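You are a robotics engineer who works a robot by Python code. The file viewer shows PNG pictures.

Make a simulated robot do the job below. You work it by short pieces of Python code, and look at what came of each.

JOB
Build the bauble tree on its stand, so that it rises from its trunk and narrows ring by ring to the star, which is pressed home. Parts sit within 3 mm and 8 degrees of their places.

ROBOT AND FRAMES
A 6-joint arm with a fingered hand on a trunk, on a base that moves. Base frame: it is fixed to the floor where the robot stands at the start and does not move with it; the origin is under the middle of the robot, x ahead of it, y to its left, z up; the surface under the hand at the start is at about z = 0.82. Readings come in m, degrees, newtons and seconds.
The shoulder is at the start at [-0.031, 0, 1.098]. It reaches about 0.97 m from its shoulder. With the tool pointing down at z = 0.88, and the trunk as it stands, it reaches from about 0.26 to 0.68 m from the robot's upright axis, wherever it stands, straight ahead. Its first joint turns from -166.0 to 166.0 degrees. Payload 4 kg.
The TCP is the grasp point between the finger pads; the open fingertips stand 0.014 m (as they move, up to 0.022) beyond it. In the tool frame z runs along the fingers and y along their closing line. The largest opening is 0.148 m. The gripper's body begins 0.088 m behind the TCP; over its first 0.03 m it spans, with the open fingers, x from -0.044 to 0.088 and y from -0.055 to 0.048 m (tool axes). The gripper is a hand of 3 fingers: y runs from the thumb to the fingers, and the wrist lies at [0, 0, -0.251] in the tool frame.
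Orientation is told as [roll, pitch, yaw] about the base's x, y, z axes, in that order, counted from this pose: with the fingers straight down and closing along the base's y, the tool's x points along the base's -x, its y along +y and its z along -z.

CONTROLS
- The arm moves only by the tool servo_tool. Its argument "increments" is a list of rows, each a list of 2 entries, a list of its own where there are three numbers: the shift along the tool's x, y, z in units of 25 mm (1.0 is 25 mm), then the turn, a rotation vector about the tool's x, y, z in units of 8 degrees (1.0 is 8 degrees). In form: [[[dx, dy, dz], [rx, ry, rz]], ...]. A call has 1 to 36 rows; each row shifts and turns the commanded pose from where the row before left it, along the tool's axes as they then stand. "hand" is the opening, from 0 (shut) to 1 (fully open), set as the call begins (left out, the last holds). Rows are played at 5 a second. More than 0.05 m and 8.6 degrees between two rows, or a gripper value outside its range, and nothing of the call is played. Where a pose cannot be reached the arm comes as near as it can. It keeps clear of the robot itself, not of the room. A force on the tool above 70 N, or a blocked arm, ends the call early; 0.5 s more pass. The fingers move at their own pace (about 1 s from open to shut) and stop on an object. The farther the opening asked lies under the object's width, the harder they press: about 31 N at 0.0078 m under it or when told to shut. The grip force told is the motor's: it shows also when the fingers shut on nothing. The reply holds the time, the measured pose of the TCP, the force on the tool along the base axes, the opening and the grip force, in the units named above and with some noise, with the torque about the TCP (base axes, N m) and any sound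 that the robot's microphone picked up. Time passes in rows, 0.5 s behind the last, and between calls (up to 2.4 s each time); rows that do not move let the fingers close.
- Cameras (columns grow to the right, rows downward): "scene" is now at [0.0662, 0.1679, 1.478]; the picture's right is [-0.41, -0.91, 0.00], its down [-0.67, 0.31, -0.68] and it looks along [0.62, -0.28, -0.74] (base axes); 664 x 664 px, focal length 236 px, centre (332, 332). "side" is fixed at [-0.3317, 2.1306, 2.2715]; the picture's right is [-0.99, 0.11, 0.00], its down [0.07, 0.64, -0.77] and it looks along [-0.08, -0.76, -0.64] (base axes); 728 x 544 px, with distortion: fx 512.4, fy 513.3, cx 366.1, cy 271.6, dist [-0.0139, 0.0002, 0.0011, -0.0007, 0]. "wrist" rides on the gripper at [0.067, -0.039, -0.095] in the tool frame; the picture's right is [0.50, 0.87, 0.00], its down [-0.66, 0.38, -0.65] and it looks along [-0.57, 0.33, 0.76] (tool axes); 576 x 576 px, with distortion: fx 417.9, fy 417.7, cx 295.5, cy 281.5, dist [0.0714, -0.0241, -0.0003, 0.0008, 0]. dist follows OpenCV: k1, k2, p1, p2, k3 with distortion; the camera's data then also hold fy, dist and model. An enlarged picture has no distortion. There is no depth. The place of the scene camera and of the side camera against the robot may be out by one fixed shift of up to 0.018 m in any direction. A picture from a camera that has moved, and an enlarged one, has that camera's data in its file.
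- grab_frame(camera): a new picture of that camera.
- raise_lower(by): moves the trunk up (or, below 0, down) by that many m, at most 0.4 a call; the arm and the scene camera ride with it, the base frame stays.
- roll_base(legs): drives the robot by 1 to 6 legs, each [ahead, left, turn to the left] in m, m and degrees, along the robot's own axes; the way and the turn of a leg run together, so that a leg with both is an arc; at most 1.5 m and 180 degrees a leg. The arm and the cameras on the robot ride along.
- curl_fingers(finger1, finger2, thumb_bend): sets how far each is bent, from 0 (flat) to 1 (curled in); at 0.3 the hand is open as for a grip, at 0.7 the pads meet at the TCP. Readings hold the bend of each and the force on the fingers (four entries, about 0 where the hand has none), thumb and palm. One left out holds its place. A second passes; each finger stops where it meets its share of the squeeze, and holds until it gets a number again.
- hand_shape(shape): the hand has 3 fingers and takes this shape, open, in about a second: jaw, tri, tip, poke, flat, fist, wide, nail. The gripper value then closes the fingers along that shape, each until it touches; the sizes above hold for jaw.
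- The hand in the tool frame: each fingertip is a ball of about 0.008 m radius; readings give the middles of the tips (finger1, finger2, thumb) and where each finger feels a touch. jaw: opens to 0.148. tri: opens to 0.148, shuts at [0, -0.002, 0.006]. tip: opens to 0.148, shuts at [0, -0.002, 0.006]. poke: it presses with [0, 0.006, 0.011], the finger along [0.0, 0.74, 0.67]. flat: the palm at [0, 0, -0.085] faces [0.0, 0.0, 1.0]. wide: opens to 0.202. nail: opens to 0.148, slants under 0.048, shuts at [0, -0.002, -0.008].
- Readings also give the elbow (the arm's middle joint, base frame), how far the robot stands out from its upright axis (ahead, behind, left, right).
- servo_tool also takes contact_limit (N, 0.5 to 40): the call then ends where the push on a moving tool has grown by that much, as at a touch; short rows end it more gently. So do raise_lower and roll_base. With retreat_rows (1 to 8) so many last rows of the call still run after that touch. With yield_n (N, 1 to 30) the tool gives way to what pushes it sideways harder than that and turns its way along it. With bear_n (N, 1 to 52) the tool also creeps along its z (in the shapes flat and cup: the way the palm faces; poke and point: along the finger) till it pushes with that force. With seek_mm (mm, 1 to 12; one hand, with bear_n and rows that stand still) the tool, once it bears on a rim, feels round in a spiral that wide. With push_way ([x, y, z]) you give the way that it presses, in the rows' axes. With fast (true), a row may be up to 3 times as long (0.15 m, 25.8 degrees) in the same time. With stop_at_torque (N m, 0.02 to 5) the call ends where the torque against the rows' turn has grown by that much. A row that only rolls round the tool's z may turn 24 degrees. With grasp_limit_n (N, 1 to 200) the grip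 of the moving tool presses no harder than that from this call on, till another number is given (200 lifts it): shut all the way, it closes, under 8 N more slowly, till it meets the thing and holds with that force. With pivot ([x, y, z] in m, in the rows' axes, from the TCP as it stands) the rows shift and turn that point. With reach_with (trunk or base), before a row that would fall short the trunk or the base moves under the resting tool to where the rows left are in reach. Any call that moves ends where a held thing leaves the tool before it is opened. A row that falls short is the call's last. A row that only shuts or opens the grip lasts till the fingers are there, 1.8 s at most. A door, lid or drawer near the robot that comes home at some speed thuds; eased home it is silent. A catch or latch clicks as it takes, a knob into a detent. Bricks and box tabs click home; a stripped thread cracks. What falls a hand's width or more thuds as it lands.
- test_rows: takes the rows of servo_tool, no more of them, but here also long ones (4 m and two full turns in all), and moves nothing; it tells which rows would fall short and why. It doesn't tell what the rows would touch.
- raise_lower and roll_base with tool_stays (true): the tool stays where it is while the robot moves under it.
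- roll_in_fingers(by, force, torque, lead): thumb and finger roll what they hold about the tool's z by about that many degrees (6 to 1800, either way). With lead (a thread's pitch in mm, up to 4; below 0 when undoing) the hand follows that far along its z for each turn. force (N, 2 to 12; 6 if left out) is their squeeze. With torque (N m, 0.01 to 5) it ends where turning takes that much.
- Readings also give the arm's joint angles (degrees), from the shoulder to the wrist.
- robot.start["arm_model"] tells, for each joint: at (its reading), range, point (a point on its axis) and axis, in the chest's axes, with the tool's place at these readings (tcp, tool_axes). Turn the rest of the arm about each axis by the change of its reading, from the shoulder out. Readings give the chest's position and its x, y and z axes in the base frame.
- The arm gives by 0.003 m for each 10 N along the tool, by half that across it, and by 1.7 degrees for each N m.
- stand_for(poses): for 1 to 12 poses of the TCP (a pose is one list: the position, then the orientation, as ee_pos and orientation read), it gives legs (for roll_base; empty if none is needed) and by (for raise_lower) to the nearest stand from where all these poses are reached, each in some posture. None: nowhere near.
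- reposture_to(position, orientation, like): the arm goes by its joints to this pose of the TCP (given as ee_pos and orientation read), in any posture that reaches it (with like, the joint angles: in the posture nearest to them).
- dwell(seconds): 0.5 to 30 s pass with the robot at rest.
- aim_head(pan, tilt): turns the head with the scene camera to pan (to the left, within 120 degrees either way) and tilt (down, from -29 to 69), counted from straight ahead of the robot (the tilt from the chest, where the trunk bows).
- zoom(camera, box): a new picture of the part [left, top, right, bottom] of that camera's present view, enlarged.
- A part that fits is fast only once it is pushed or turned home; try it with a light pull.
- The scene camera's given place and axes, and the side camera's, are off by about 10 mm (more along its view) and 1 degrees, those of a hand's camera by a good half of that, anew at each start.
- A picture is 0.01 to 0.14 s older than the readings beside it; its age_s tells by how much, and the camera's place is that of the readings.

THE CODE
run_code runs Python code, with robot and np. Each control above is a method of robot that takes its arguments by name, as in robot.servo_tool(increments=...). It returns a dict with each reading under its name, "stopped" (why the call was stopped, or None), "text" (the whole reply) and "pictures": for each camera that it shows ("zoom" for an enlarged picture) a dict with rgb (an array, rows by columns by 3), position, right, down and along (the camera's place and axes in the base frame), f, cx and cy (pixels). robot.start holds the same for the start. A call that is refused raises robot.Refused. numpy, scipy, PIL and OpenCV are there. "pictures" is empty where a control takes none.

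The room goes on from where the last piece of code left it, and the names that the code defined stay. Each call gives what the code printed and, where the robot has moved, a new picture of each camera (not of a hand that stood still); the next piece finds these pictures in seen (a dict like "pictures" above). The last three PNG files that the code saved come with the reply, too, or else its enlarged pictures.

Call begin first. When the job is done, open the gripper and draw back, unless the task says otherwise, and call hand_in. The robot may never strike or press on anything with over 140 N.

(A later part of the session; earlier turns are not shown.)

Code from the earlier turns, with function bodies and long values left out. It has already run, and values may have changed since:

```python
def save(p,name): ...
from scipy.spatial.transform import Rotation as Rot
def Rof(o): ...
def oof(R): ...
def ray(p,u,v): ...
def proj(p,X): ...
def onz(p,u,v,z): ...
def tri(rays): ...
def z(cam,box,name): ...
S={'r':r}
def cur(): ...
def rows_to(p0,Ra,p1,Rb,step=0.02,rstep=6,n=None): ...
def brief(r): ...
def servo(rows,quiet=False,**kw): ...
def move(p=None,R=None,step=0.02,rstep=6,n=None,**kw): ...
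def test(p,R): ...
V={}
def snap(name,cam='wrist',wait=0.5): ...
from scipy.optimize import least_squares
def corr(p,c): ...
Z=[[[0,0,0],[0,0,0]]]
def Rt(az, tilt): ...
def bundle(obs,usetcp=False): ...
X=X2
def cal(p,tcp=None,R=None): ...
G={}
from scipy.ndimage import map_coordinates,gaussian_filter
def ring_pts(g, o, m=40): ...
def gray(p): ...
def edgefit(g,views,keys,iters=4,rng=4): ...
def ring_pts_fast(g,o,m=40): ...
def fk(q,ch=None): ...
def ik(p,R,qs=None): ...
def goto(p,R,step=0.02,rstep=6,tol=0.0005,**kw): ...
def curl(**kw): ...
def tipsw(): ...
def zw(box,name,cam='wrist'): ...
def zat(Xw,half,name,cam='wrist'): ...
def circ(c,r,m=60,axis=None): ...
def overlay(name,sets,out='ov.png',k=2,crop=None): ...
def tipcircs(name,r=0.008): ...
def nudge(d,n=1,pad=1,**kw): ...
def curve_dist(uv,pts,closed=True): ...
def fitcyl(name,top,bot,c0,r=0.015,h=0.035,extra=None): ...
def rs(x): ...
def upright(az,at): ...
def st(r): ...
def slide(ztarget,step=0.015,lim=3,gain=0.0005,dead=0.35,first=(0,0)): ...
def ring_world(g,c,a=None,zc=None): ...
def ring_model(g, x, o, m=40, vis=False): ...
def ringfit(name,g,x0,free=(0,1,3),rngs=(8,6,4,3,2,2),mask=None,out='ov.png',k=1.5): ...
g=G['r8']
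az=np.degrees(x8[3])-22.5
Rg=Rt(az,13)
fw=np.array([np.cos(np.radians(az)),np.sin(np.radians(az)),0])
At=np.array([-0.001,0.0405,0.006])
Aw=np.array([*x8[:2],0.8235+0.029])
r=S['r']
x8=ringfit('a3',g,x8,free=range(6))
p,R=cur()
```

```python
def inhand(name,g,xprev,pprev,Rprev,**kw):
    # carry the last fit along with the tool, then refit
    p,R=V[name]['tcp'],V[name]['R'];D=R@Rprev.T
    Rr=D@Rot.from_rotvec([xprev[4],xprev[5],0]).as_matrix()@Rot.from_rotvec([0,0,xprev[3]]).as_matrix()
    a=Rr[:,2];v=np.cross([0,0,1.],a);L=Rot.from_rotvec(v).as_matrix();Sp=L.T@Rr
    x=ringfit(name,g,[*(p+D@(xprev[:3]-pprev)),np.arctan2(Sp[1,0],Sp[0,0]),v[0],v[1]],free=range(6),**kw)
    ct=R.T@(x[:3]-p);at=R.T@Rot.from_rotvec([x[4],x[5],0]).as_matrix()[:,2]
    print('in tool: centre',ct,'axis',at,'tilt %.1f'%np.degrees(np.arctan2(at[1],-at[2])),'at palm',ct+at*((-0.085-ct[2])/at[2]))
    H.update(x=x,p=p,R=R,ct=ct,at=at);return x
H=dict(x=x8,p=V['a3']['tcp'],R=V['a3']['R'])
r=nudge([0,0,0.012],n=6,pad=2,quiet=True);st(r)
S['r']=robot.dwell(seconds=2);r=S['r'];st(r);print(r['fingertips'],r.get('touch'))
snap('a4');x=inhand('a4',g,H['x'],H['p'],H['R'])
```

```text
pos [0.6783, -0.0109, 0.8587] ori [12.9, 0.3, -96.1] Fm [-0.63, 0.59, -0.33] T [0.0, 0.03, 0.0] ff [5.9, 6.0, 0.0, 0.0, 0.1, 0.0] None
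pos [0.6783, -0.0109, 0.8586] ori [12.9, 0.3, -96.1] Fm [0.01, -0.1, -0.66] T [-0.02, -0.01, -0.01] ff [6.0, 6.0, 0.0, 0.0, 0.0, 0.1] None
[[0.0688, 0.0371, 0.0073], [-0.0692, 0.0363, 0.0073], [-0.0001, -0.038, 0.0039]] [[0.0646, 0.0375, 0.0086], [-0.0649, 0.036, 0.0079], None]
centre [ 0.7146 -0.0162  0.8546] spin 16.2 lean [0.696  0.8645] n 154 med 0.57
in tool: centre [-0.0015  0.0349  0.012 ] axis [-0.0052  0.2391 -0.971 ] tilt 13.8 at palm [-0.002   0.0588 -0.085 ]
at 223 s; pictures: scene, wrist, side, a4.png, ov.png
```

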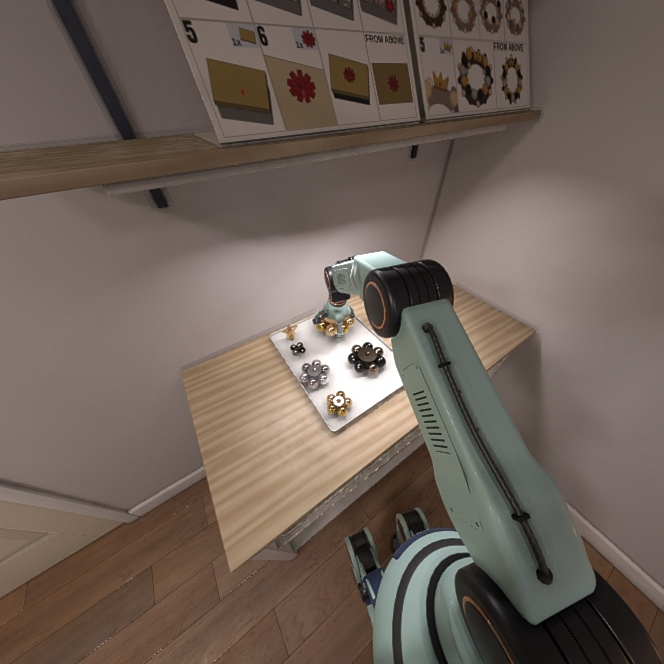

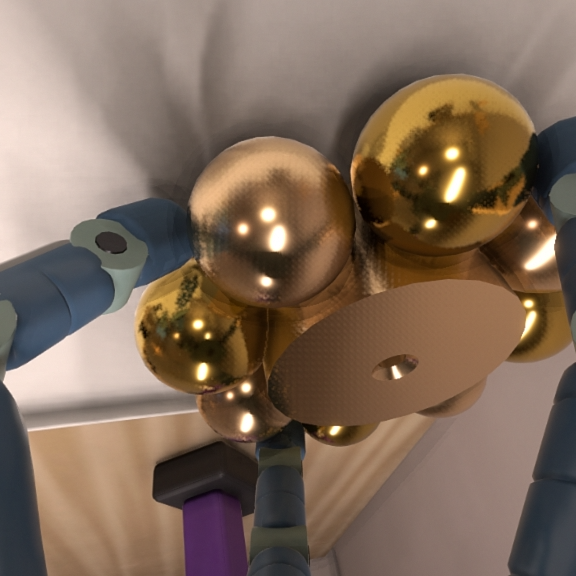

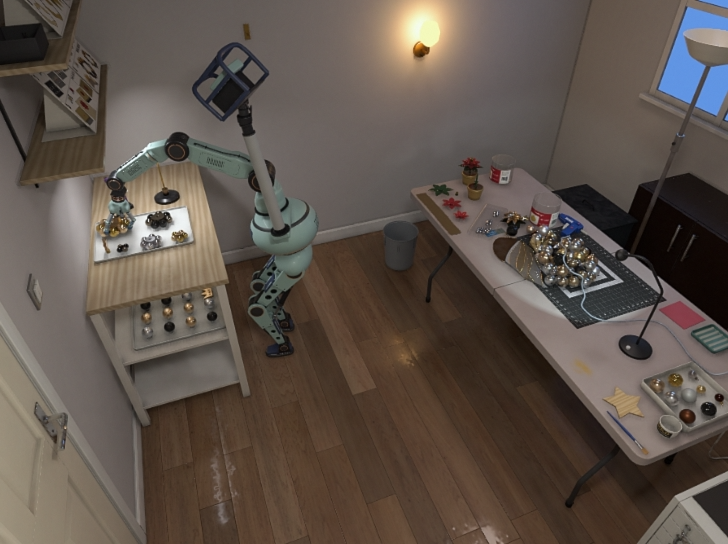

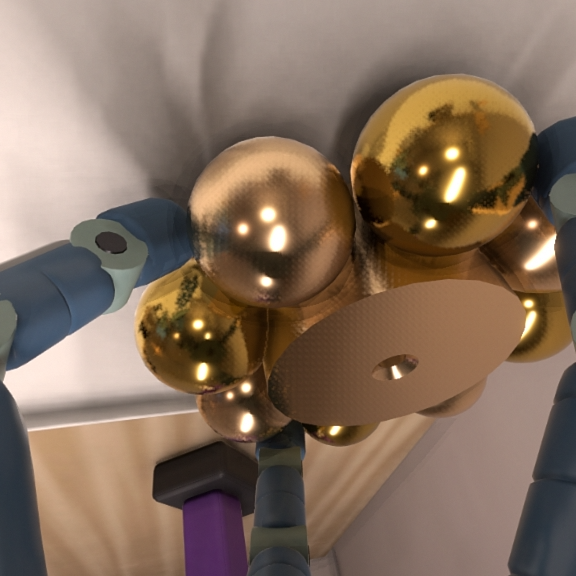

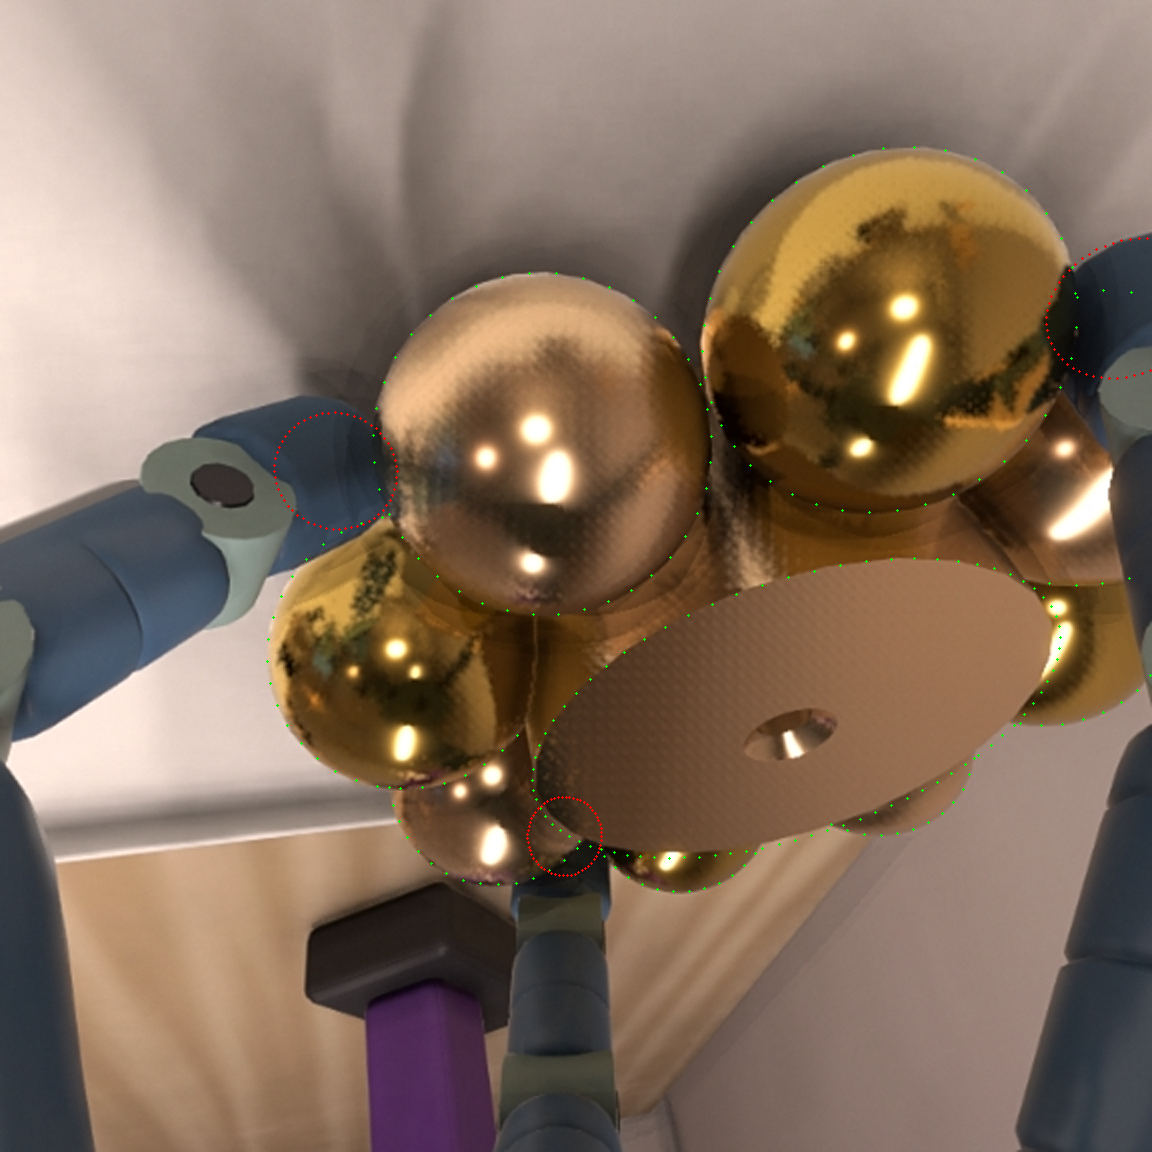

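```python
ROD=np.array([0.5268,-0.3075,1.068])
R1=upright(-6,H['at'])
r=move([0.66,-0.01,0.93],R1,step=0.01,quiet=True);st(r)
if not r['stopped']: r=move([0.48,-0.05,0.97],upright(-15,H['at']),step=0.015,quiet=True);st(r)
Ru=upright(-30,H['at'])
if not r['stopped']: r=move([0.43,-0.14,1.125],Ru,step=0.015,quiet=True);st(r)
snap('a5');x=inhand('a5',g,H['x'],H['p'],H['R'])
Ru=upright(-30,H['at']);bt=H['ct']-H['at']*g['rb']
if not r['stopped']: r=goto(ROD+[0,0,0.03]-Ru@bt,Ru,step=0.012)
snap('a6');x=inhand('a6',g,H['x'],H['p'],H['R'])
p,R=cur();print('bottom',p+R@bt,R@H['at'],S['r']['joint angles'])
overlay('a6',[np.array([[*ROD[:2],zz] for zz in np.linspace(.843,1.068,60)]),circ([*ROD[:2],.8785],.015)],out='ov2.png',k=2)
```

```text
pos [0.6592, -0.0088, 0.9303] ori [13.8, -0.3, -96.1] Fm None T [-0.02, 0.04, -0.02] ff [6.1, 6.1, 0.1, 0.0, 0.1, 0.0] None
pos [0.4796, -0.0509, 0.9711] ori [13.6, -0.2, -104.9] Fm None T [0.02, 0.04, -0.01] ff [6.3, 6.5, 0.0, 0.1, 0.1, 0.1] None
pos [0.4296, -0.1406, 1.1228] ori [14.2, -0.1, -120.1] Fm None T [0.01, 0.0, -0.01] ff [6.5, 6.6, 0.0, 0.0, 0.0, 0.1] None
centre [ 0.4605 -0.1611  1.1183] spin 37.4 lean [-0.2088 -0.5249] n 165 med 0.49
in tool: centre [-0.0023  0.035   0.0132] axis [-0.0032  0.2358 -0.9718] tilt 13.6 at palm [-0.0026  0.0588 -0.085 ]
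t 236.8 pos [0.4958, -0.2866, 1.1224] ori [13.3, -0.2, -119.7] F [0.0, -0.2, -0.7] T [-0.01, 0.03, 0.04] open 0.0857 gf 6.8 stop None
   >> touch: [[0.0638, 0.0361, 0.0076], [-0.0655, 0.0362, 0.0081], -]
   >> joints allow a turn about the tool's z of: [170.0, -170.0]
centre [ 0.5269 -0.3064  1.1178] spin 37.7 lean [0.3373 0.1925] n 162 med 0.38
in tool: centre [-0.0017  0.0346  0.0129] axis [-0.0069  0.2357 -0.9718] tilt 13.6 at palm [-0.0024  0.0584 -0.085 ]
bottom [ 0.5269 -0.307   1.0963] [ 0.0034 -0.0059  1.    ] [31.0, 18.1, 0.0, 79.1, 5.1, 61.9, -2.3]
at 237 s; pictures: scene, wrist, side, a6.png, ov.png, ov2.png
```

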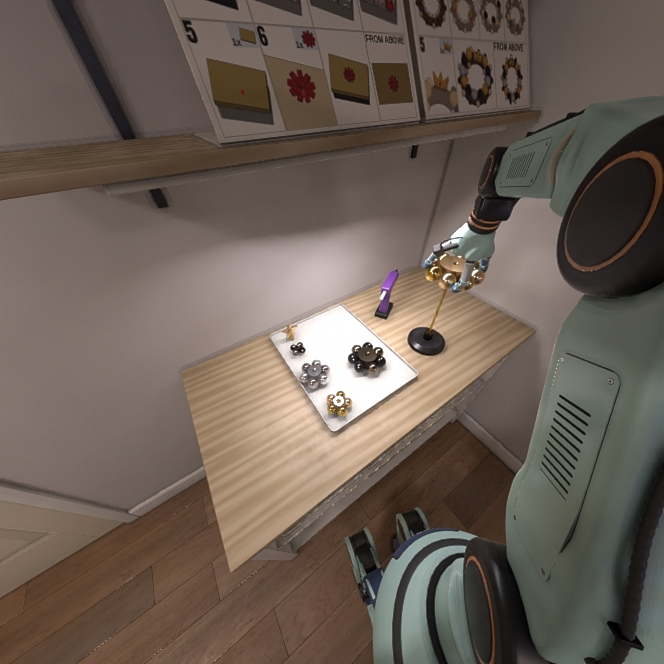

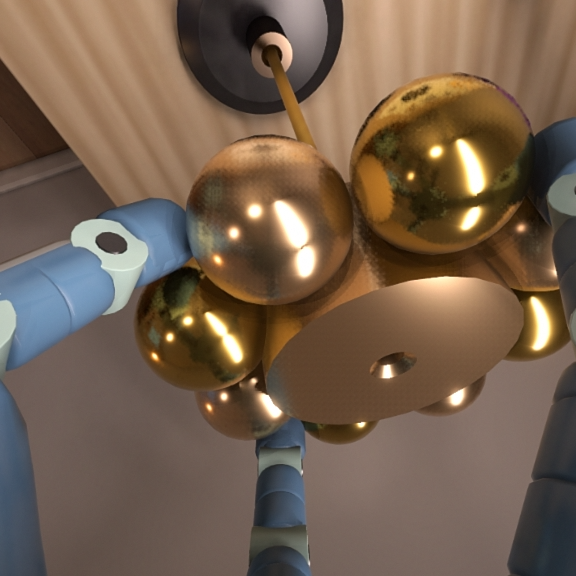

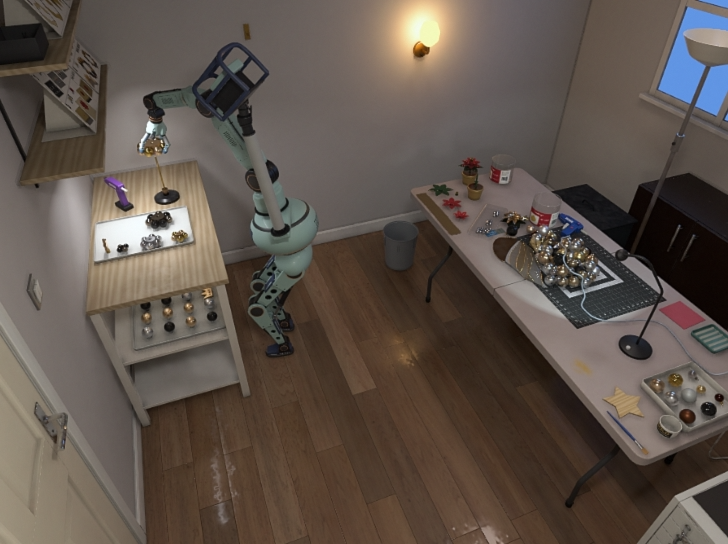

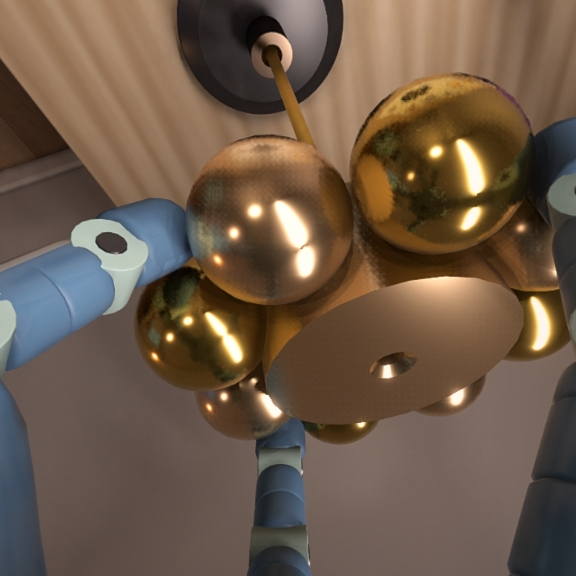

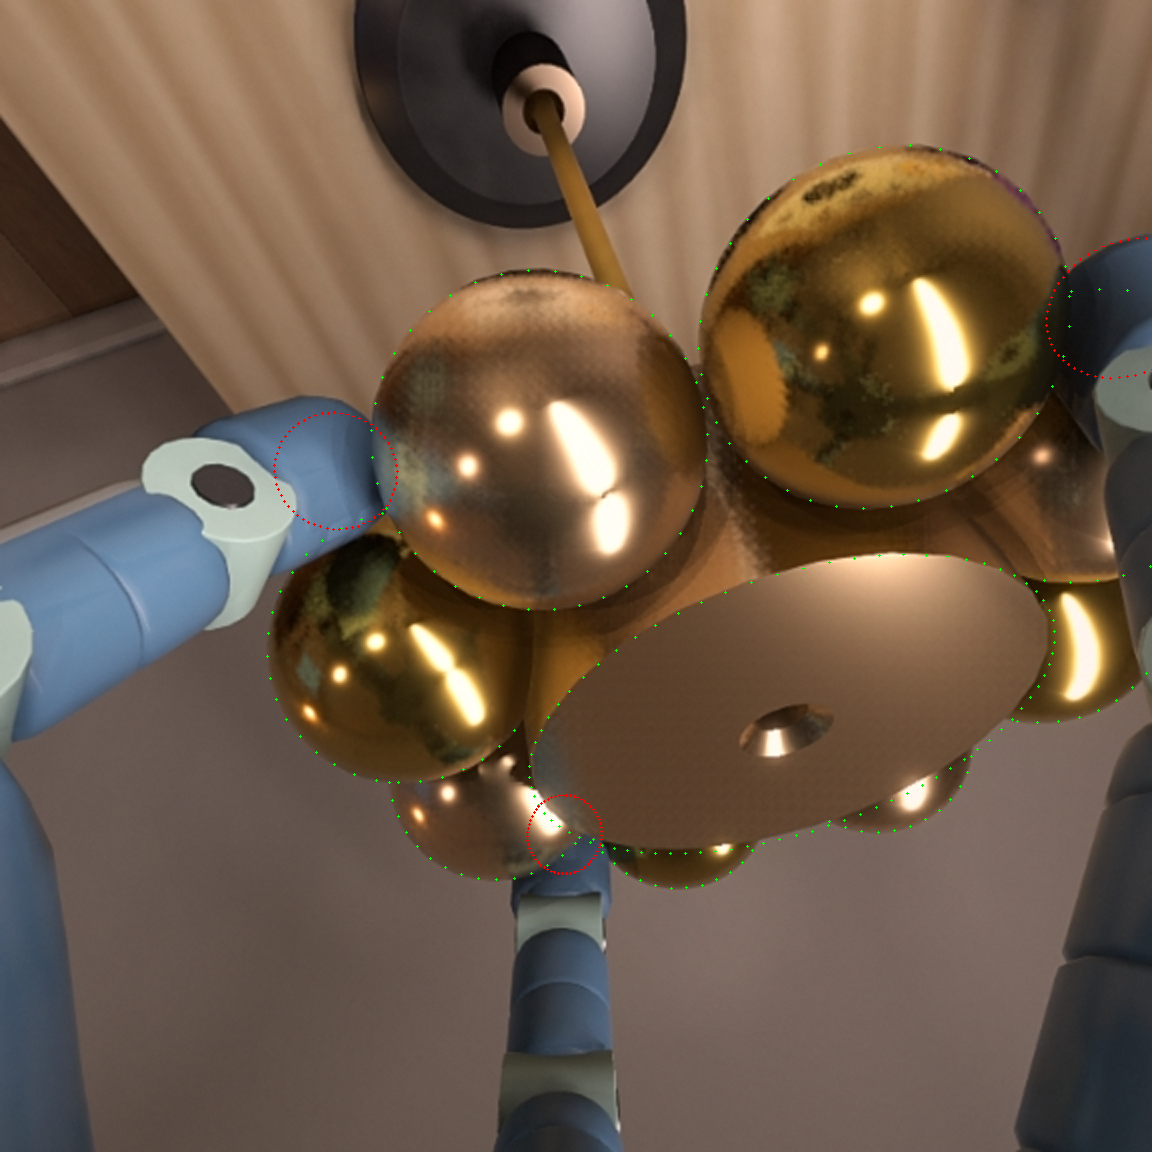

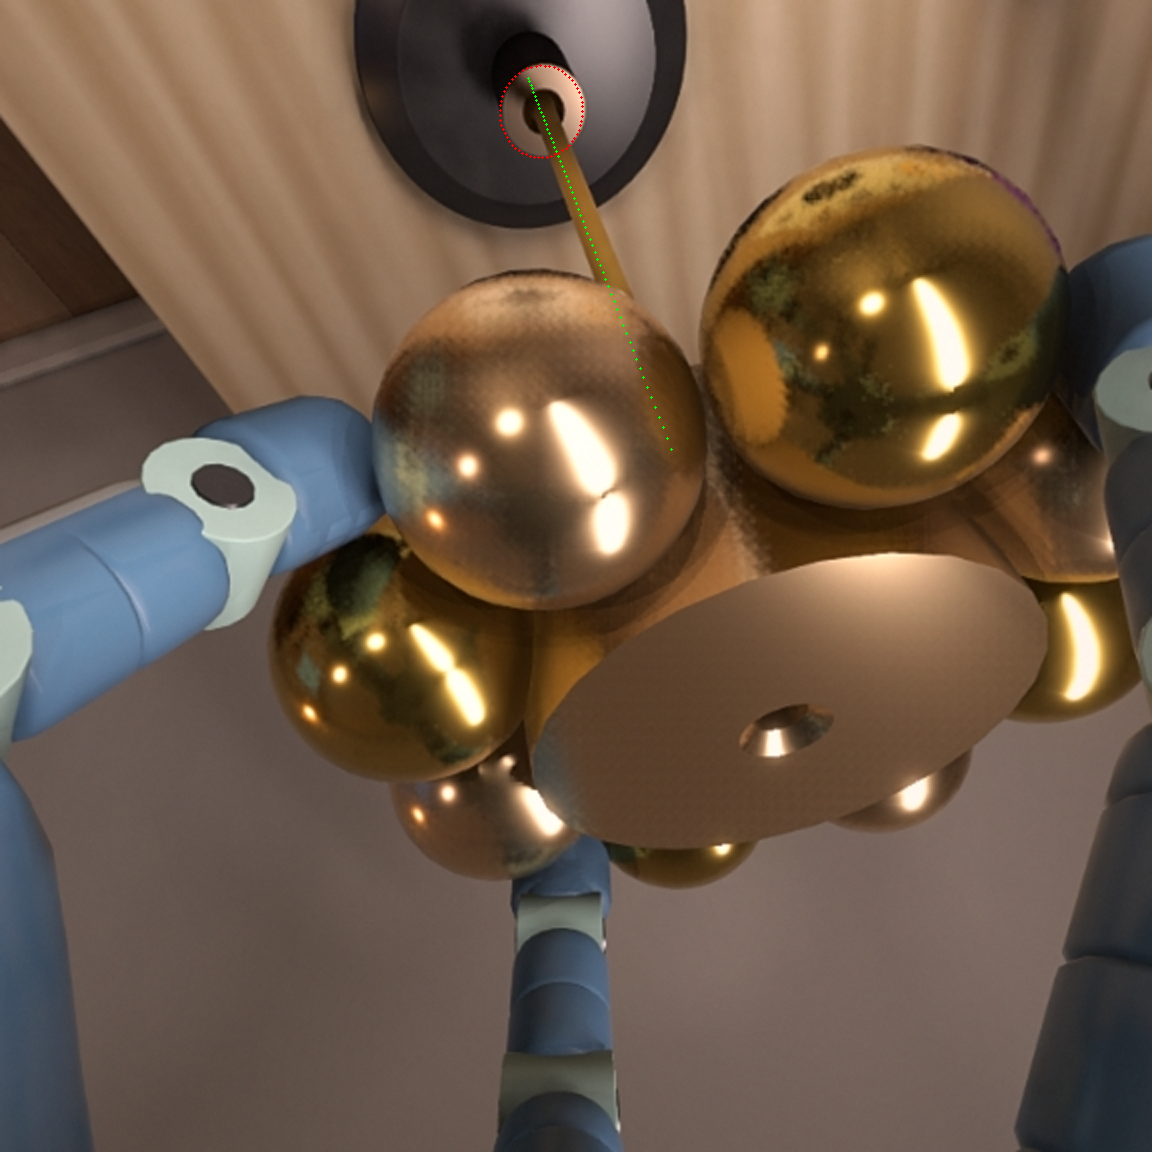

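```python
r=nudge([0.0003,-0.0003,-0.02],n=4,pad=2,quiet=True);st(r)
r=slide(1.04,step=0.012,lim=2.5)
snap('a7');x=inhand('a7',g,H['x'],H['p'],H['R'])
```

```text
pos [0.4954, -0.2874, 1.1032] ori [13.3, -0.2, -119.7] Fm [-0.32, 0.15, -1.09] T [0.02, 0.01, -0.03] ff [6.5, 6.6, 0.0, 0.0, 0.0, 0.0] None
pos [0.4956, -0.2886, 1.0913] ori [13.3, -0.2, -119.7] Fm [-0.06, -0.39, -0.67] T [0.0, 0.04, 0.01] ff [6.6, 6.8, 0.0, 0.1, 0.0, 0.0] None
pos [0.4946, -0.2885, 1.08] ori [13.3, -0.2, -119.7] Fm [0.46, -0.13, -0.49] T [0.03, 0.04, 0.01] ff [6.8, 6.7, 0.0, 0.1, 0.0, 0.0] None
pos [0.4953, -0.2881, 1.0668] ori [13.3, -0.2, -119.7] Fm [0.51, 0.19, -0.46] T [-0.04, -0.01, 0.0] ff [7.1, 6.6, 0.0, 0.1, 0.1, 0.0] None
pos [0.4954, -0.2886, 1.0553] ori [13.3, -0.2, -119.7] Fm [-0.1, -0.05, -0.36] T [0.02, 0.03, 0.02] ff [6.8, 6.9, 0.0, 0.0, 0.0, 0.0] None
pos [0.4946, -0.2868, 1.0431] ori [13.3, -0.2, -119.7] Fm [-0.18, 0.08, -0.61] T [0.01, 0.03, 0.0] ff [6.8, 6.8, 0.1, 0.0, 0.0, 0.0] None
pos [0.4951, -0.2881, 1.0398] ori [13.3, -0.2, -119.7] Fm [-0.01, 0.17, -0.45] T [0.03, 0.02, -0.02] ff [6.7, 6.7, 0.0, 0.0, 0.1, 0.0] None
centre [ 0.5263 -0.3078  1.0348] spin 37.8 lean [ 0.1213 -0.1936] n 157 med 0.44
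in tool: centre [-0.0017  0.0346  0.0133] axis [-0.007   0.2282 -0.9736] tilt 13.2 at palm [-0.0024  0.0576 -0.085 ]
at 248 s; pictures: scene, wrist, side, a7.png, ov.png
```

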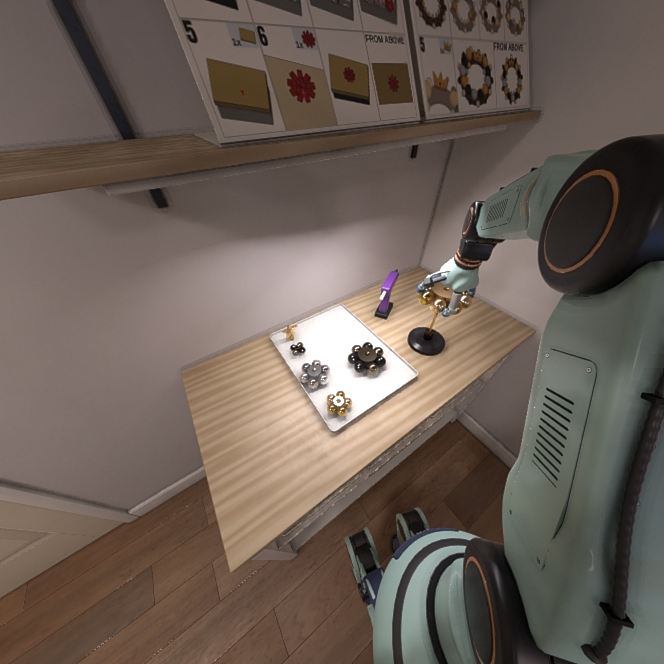

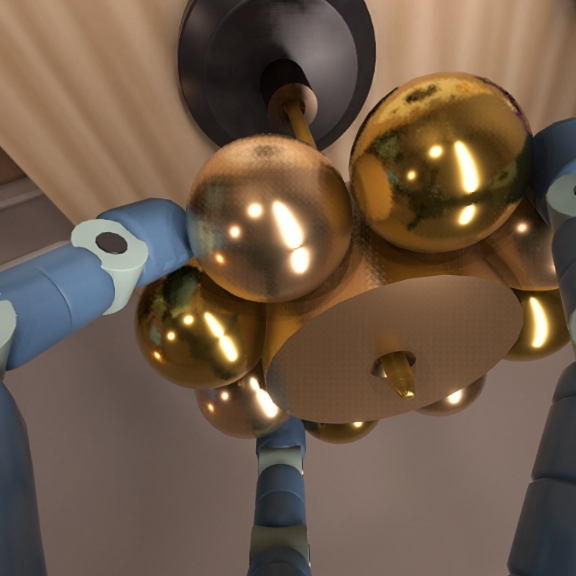

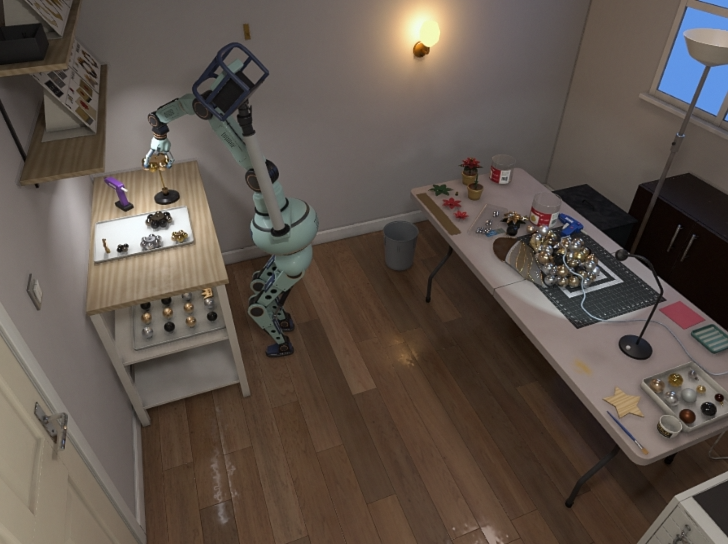

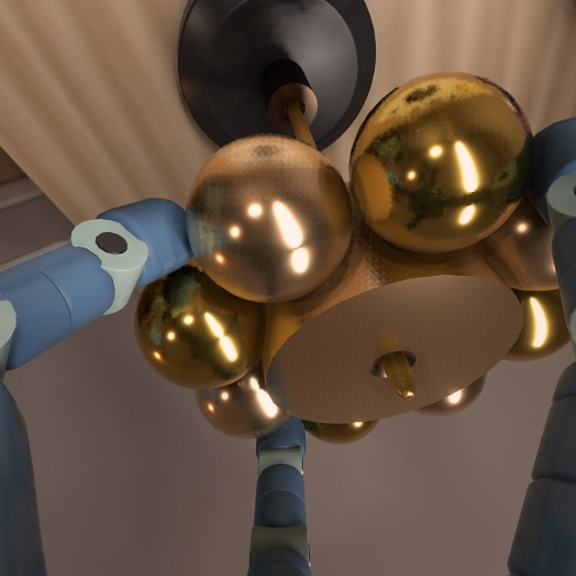

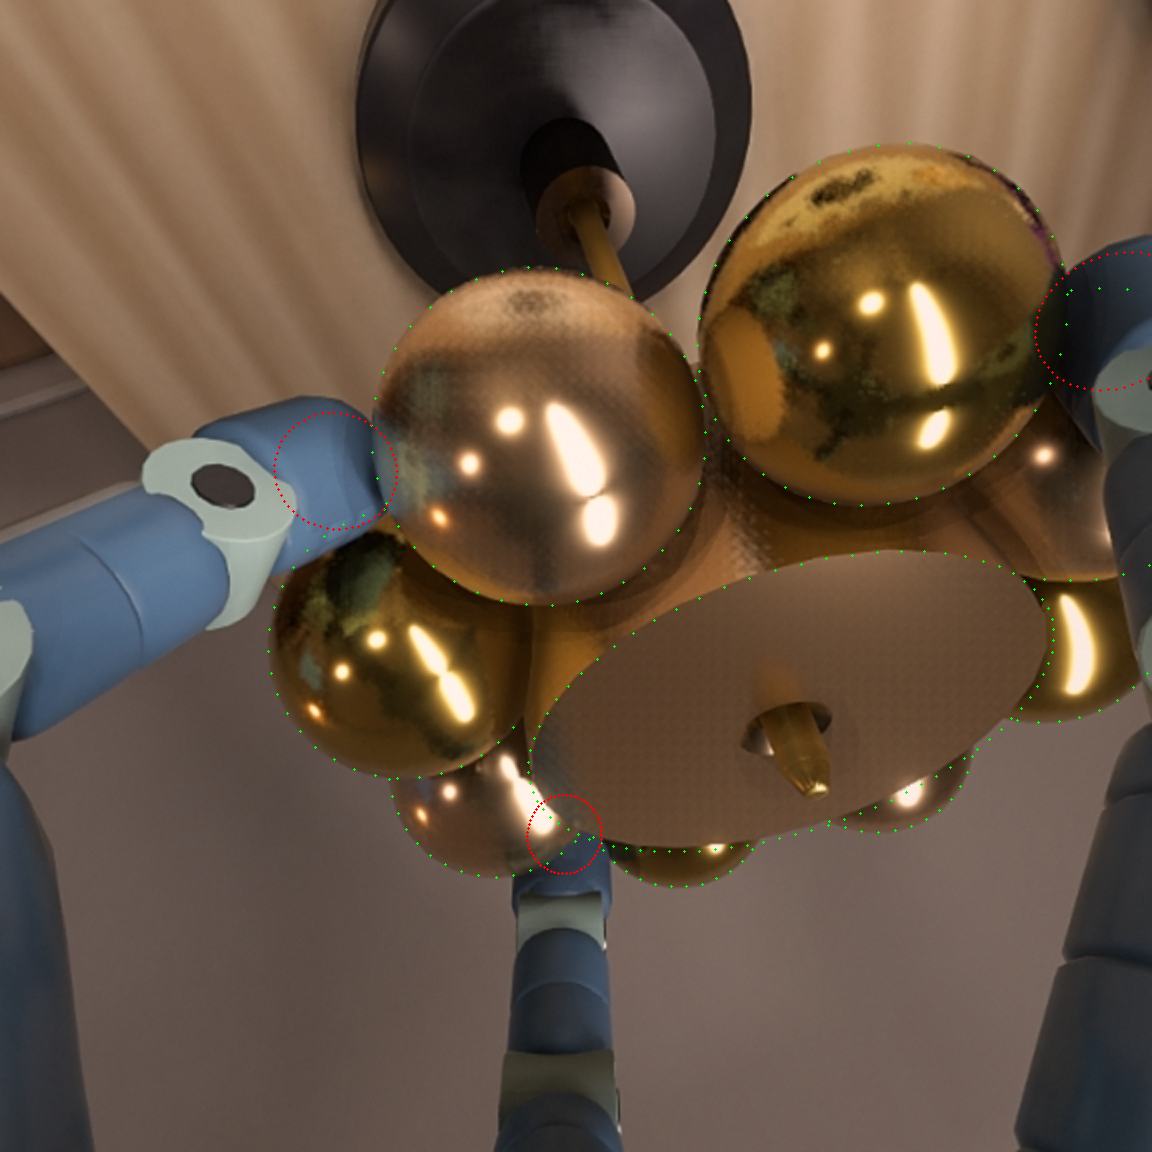

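```python
r=slide(0.915,step=0.015,lim=2.5)
if not r['stopped']:
    r=nudge([0,0,-0.015],n=15,pad=2,contact_limit=2.0,quiet=True);st(r)
S['r']=robot.dwell(seconds=1);st(S['r'])
snap('a8');x=inhand('a8',g,H['x'],H['p'],H['R'])
```

```text
pos [0.4955, -0.2873, 1.0259] ori [13.3, -0.2, -119.7] Fm [0.11, -0.03, -0.86] T [0.0, 0.01, 0.05] ff [6.8, 6.6, 0.1, 0.1, 0.1, 0.1] None
pos [0.4954, -0.2873, 1.0091] ori [13.3, -0.2, -119.7] Fm [0.06, 0.18, -0.69] T [0.01, 0.01, 0.0] ff [6.9, 6.7, 0.0, 0.0, 0.1, 0.1] None
pos [0.4959, -0.2874, 0.9947] ori [13.3, -0.2, -119.7] Fm [0.97, -0.74, -0.01] T [0.02, 0.04, -0.01] ff [7.0, 7.2, 0.1, 0.0, 0.0, 0.0] None
pos [0.4955, -0.2877, 0.9797] ori [13.3, -0.2, -119.7] Fm [0.45, 0.03, -0.51] T [0.01, 0.03, 0.0] ff [7.0, 6.8, 0.0, 0.0, 0.0, 0.0] None
pos [0.4962, -0.288, 0.9657] ori [13.3, -0.2, -119.7] Fm [-0.29, -0.31, -0.69] T [0.03, 0.02, -0.01] ff [6.7, 6.8, 0.0, 0.0, 0.0, 0.0] None
pos [0.4952, -0.288, 0.9504] ori [13.3, -0.2, -119.7] Fm [0.13, -0.19, -0.46] T [0.01, 0.02, 0.03] ff [6.7, 6.8, 0.0, 0.1, 0.1, 0.0] None
pos [0.4956, -0.2867, 0.9366] ori [13.3, -0.2, -119.7] Fm [-0.22, -0.2, -0.62] T [0.03, 0.01, -0.02] ff [6.8, 6.7, 0.1, 0.0, 0.1, 0.0] None
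pos [0.4964, -0.2867, 0.9197] ori [13.3, -0.2, -119.7] Fm [-0.06, -0.06, -0.66] T [-0.01, 0.01, -0.02] ff [6.8, 6.9, 0.1, 0.0, 0.0, 0.0] None
pos [0.496, -0.2863, 0.9163] ori [13.3, -0.2, -119.7] Fm [0.42, -0.24, -0.77] T [0.0, 0.01, 0.02] ff [6.9, 6.7, 0.0, 0.1, 0.0, 0.1] None
t 266.9 pos [0.4951, -0.288, 0.9079] ori [13.4, -0.2, -119.7] F [0.7, 0.2, 0.9] T [0.0, -0.04, -0.04] open 0.0855 gf 6.8 stop stopped in row 11: the force on the tool changed by as much as was asked; the commanded pose now lies on the row's line, as far along as the tool got
   >> touch: [[0.0635, 0.0364, 0.0098], [-0.0645, 0.0354, 0.0093], -]
   >> joints allow a turn about the tool's z of: [170.0, -170.0]
   >> stopped in row 11: the force on the tool changed by as much as was asked; the commanded pose now lies on the row's line, as far along as the tool got
pos [0.4951, -0.288, 0.9079] ori [13.4, -0.2, -119.7] Fm None T [0.0, -0.04, -0.04] ff [7.1, 7.0, 0.0, 0.1, 0.0, 0.1] stopped in row 11: the force on the tool changed by as much as was asked; the commanded pose now lies on the row's line, as far along as the tool got
pos [0.4951, -0.288, 0.908] ori [13.4, -0.2, -119.7] Fm [-0.25, -0.07, 0.71] T [-0.02, -0.02, 0.03] ff [7.1, 7.0, 0.1, 0.1, 0.0, 0.0] None
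centre [ 0.5258 -0.3073  0.9019] spin 37.6 lean [0.7027 0.4202] n 145 med 0.51
in tool: centre [-0.0015  0.0339  0.0143] axis [-0.0105  0.2438 -0.9698] tilt 14.1 at palm [-0.0026  0.0588 -0.085 ]
at 268 s; pictures: scene, wrist, side, a8.png, ov.png
```

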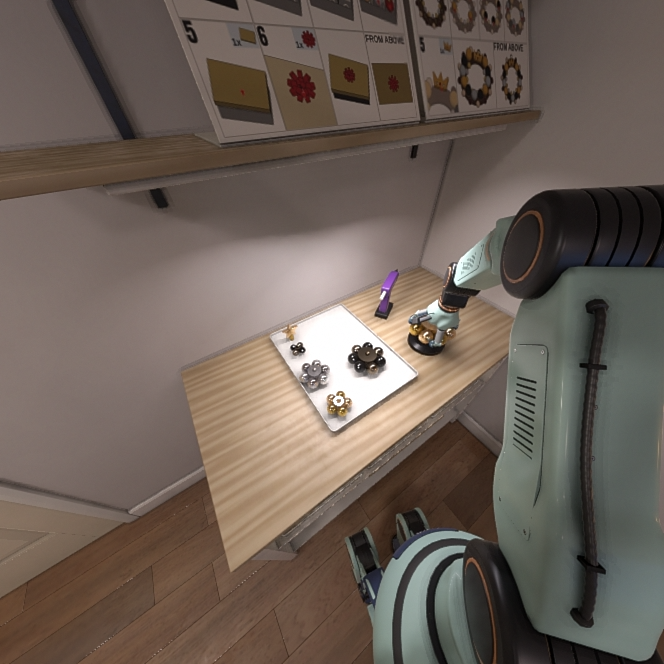

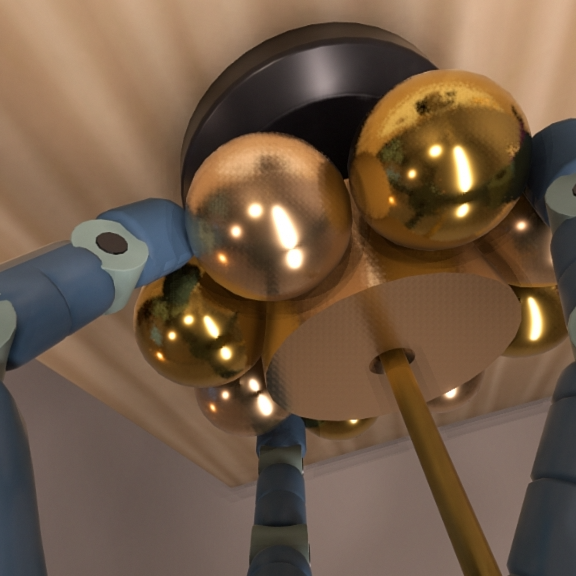

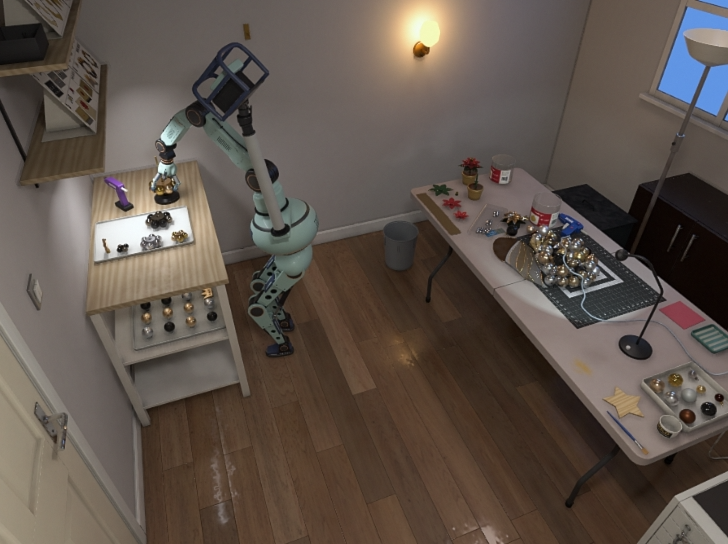

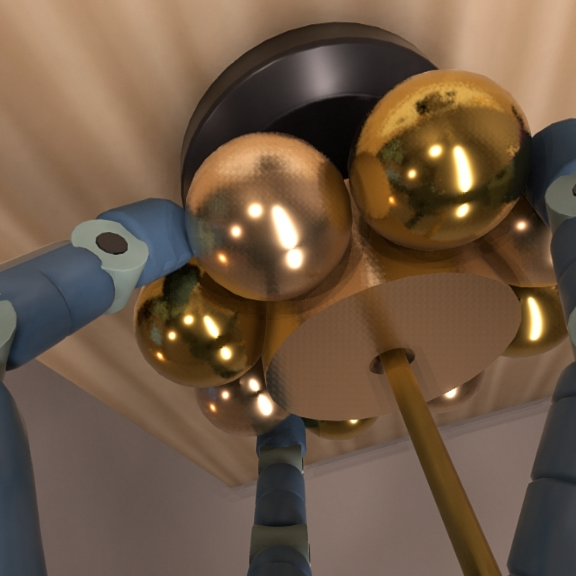

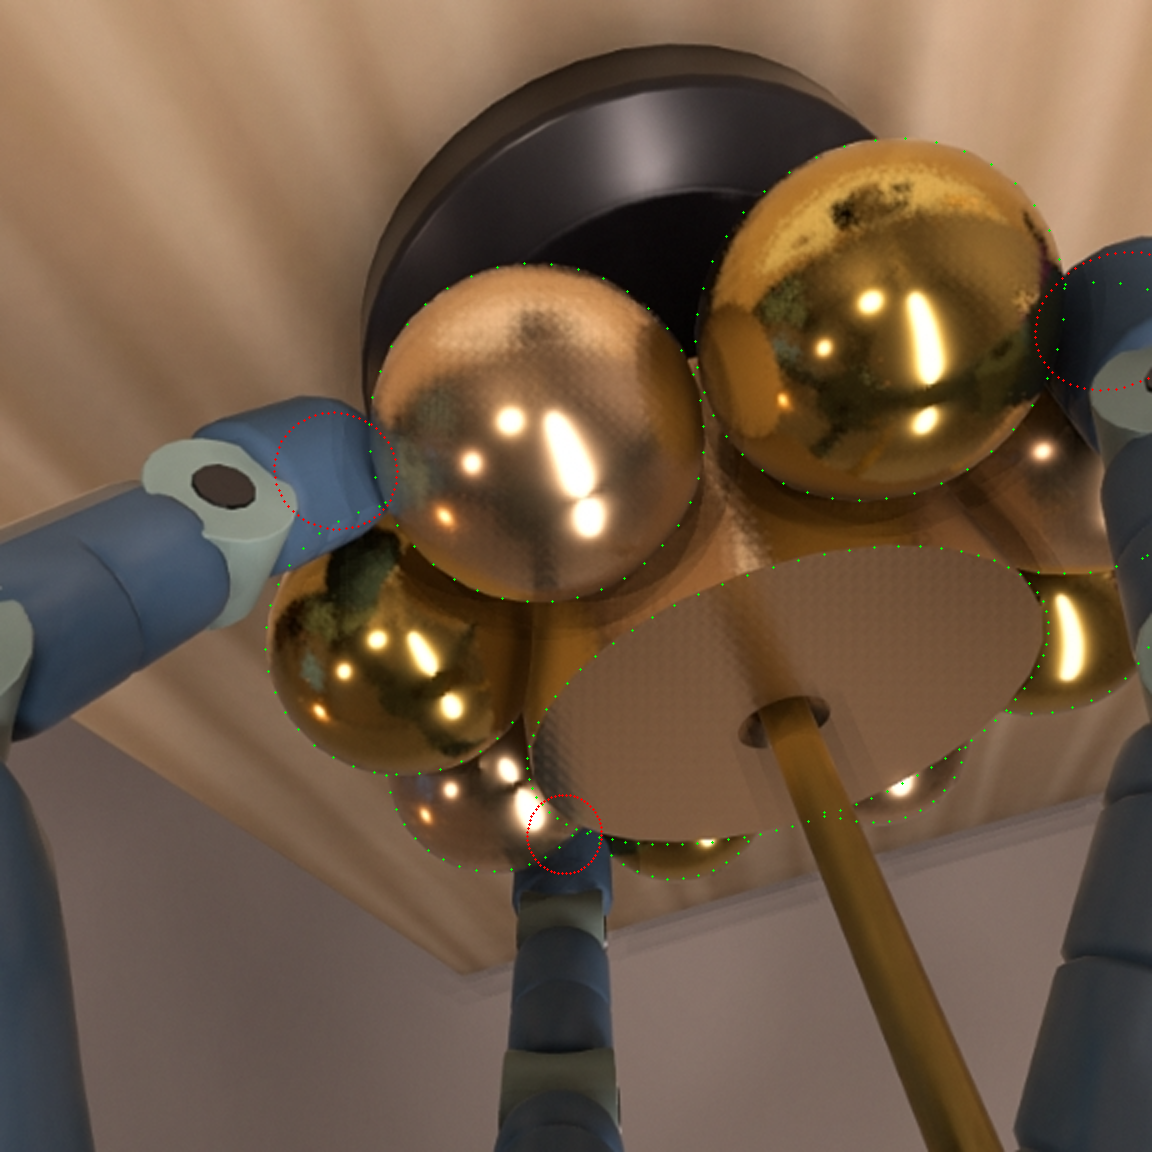

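```python
fw=np.array([np.cos(np.radians(-30)),np.sin(np.radians(-30)),0])
print(S['r']['bend'])
curl(thumb_bend=0.47)
for b,d in [(0.31,0.0015),(0.285,0.002),(0.25,0.002),(0.19,0.002)]:
    r=nudge(-fw*d,n=1,pad=0,quiet=True)
    curl(finger1=b,finger2=b)
S['r']=robot.dwell(seconds=0.5);st(S['r'])
r=nudge([0,0,0.045],n=10,contact_limit=3,quiet=True);st(r)
if not r['stopped']: r=nudge(-fw*0.09+[0,0,0.06],n=8,quiet=True);st(r)
snap('a9');x=ringfit('a9',g,H['x'],free=range(6))
```

```text
[0.33, 0.32, 0.52]
bend [0.33, 0.32, 0.43] tips [[0.0671, 0.0368, 0.0067], [-0.0689, 0.0361, 0.0075], [-0.0006, -0.0489, 0.0055]] ff [7.0, 6.8, 0.0, 0.0, 0.0, 0.0] gf 6.9 F [0.1, -0.2, 0.7] None
bend [0.31, 0.31, 0.43] tips [[0.0694, 0.0377, 0.0067], [-0.0709, 0.037, 0.0068], [0.0007, -0.0472, 0.0051]] ff [1.4, 0.8, 0.0, 0.1, 0.1, 0.0] gf 1.4 F [-0.6, 0.0, 1.0] None
bend [0.27, 0.29, 0.43] tips [[0.0743, 0.0413, 0.0048], [-0.0732, 0.0407, 0.0042], [0.0006, -0.0467, 0.0033]] ff [0.1, 0.0, 0.0, 0.0, 0.0, 0.1] gf 0.1 F [-0.2, -0.2, 0.0] None
bend [0.25, 0.26, 0.43] tips [[0.0752, 0.0447, 0.0031], [-0.0761, 0.043, 0.003], [0.0006, -0.0467, 0.0033]] ff [0.0, 0.0, 0.0, 0.0, 0.1, 0.1] gf 0.1 F [0.1, 0.5, 0.4] None
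bend [0.19, 0.2, 0.42] tips [[0.0825, 0.0477, 0.0003], [-0.0811, 0.0471, -0.0013], [0.0007, -0.045, 0.0044]] ff [0.0, 0.0, 0.0, 0.0, 0.0, 0.0] gf 0.1 F [-0.2, 0.8, 1.1] None
pos [0.4882, -0.2848, 0.9073] ori [13.4, -0.1, -119.7] Fm [-0.29, 0.11, 0.19] T [0.0, 0.04, 0.0] ff [0.0, 0.0, 0.1, 0.0, 0.0, 0.1] None
pos [0.4885, -0.2846, 0.9521] ori [13.4, -0.1, -119.7] Fm None T [0.01, 0.0, 0.0] ff [0.1, 0.0, 0.0, 0.1, 0.0, 0.1] None
pos [0.4115, -0.2396, 1.0115] ori [13.4, -0.1, -119.7] Fm None T [-0.01, 0.03, 0.02] ff [0.0, 0.0, 0.0, 0.0, 0.0, 0.1] None
centre [ 0.5268 -0.3066  0.9004] spin 37.5 lean [ 0.3363 -0.0592] n 223 med 0.48
at 281 s; pictures: scene, wrist, side, a9.png, ov.png
```

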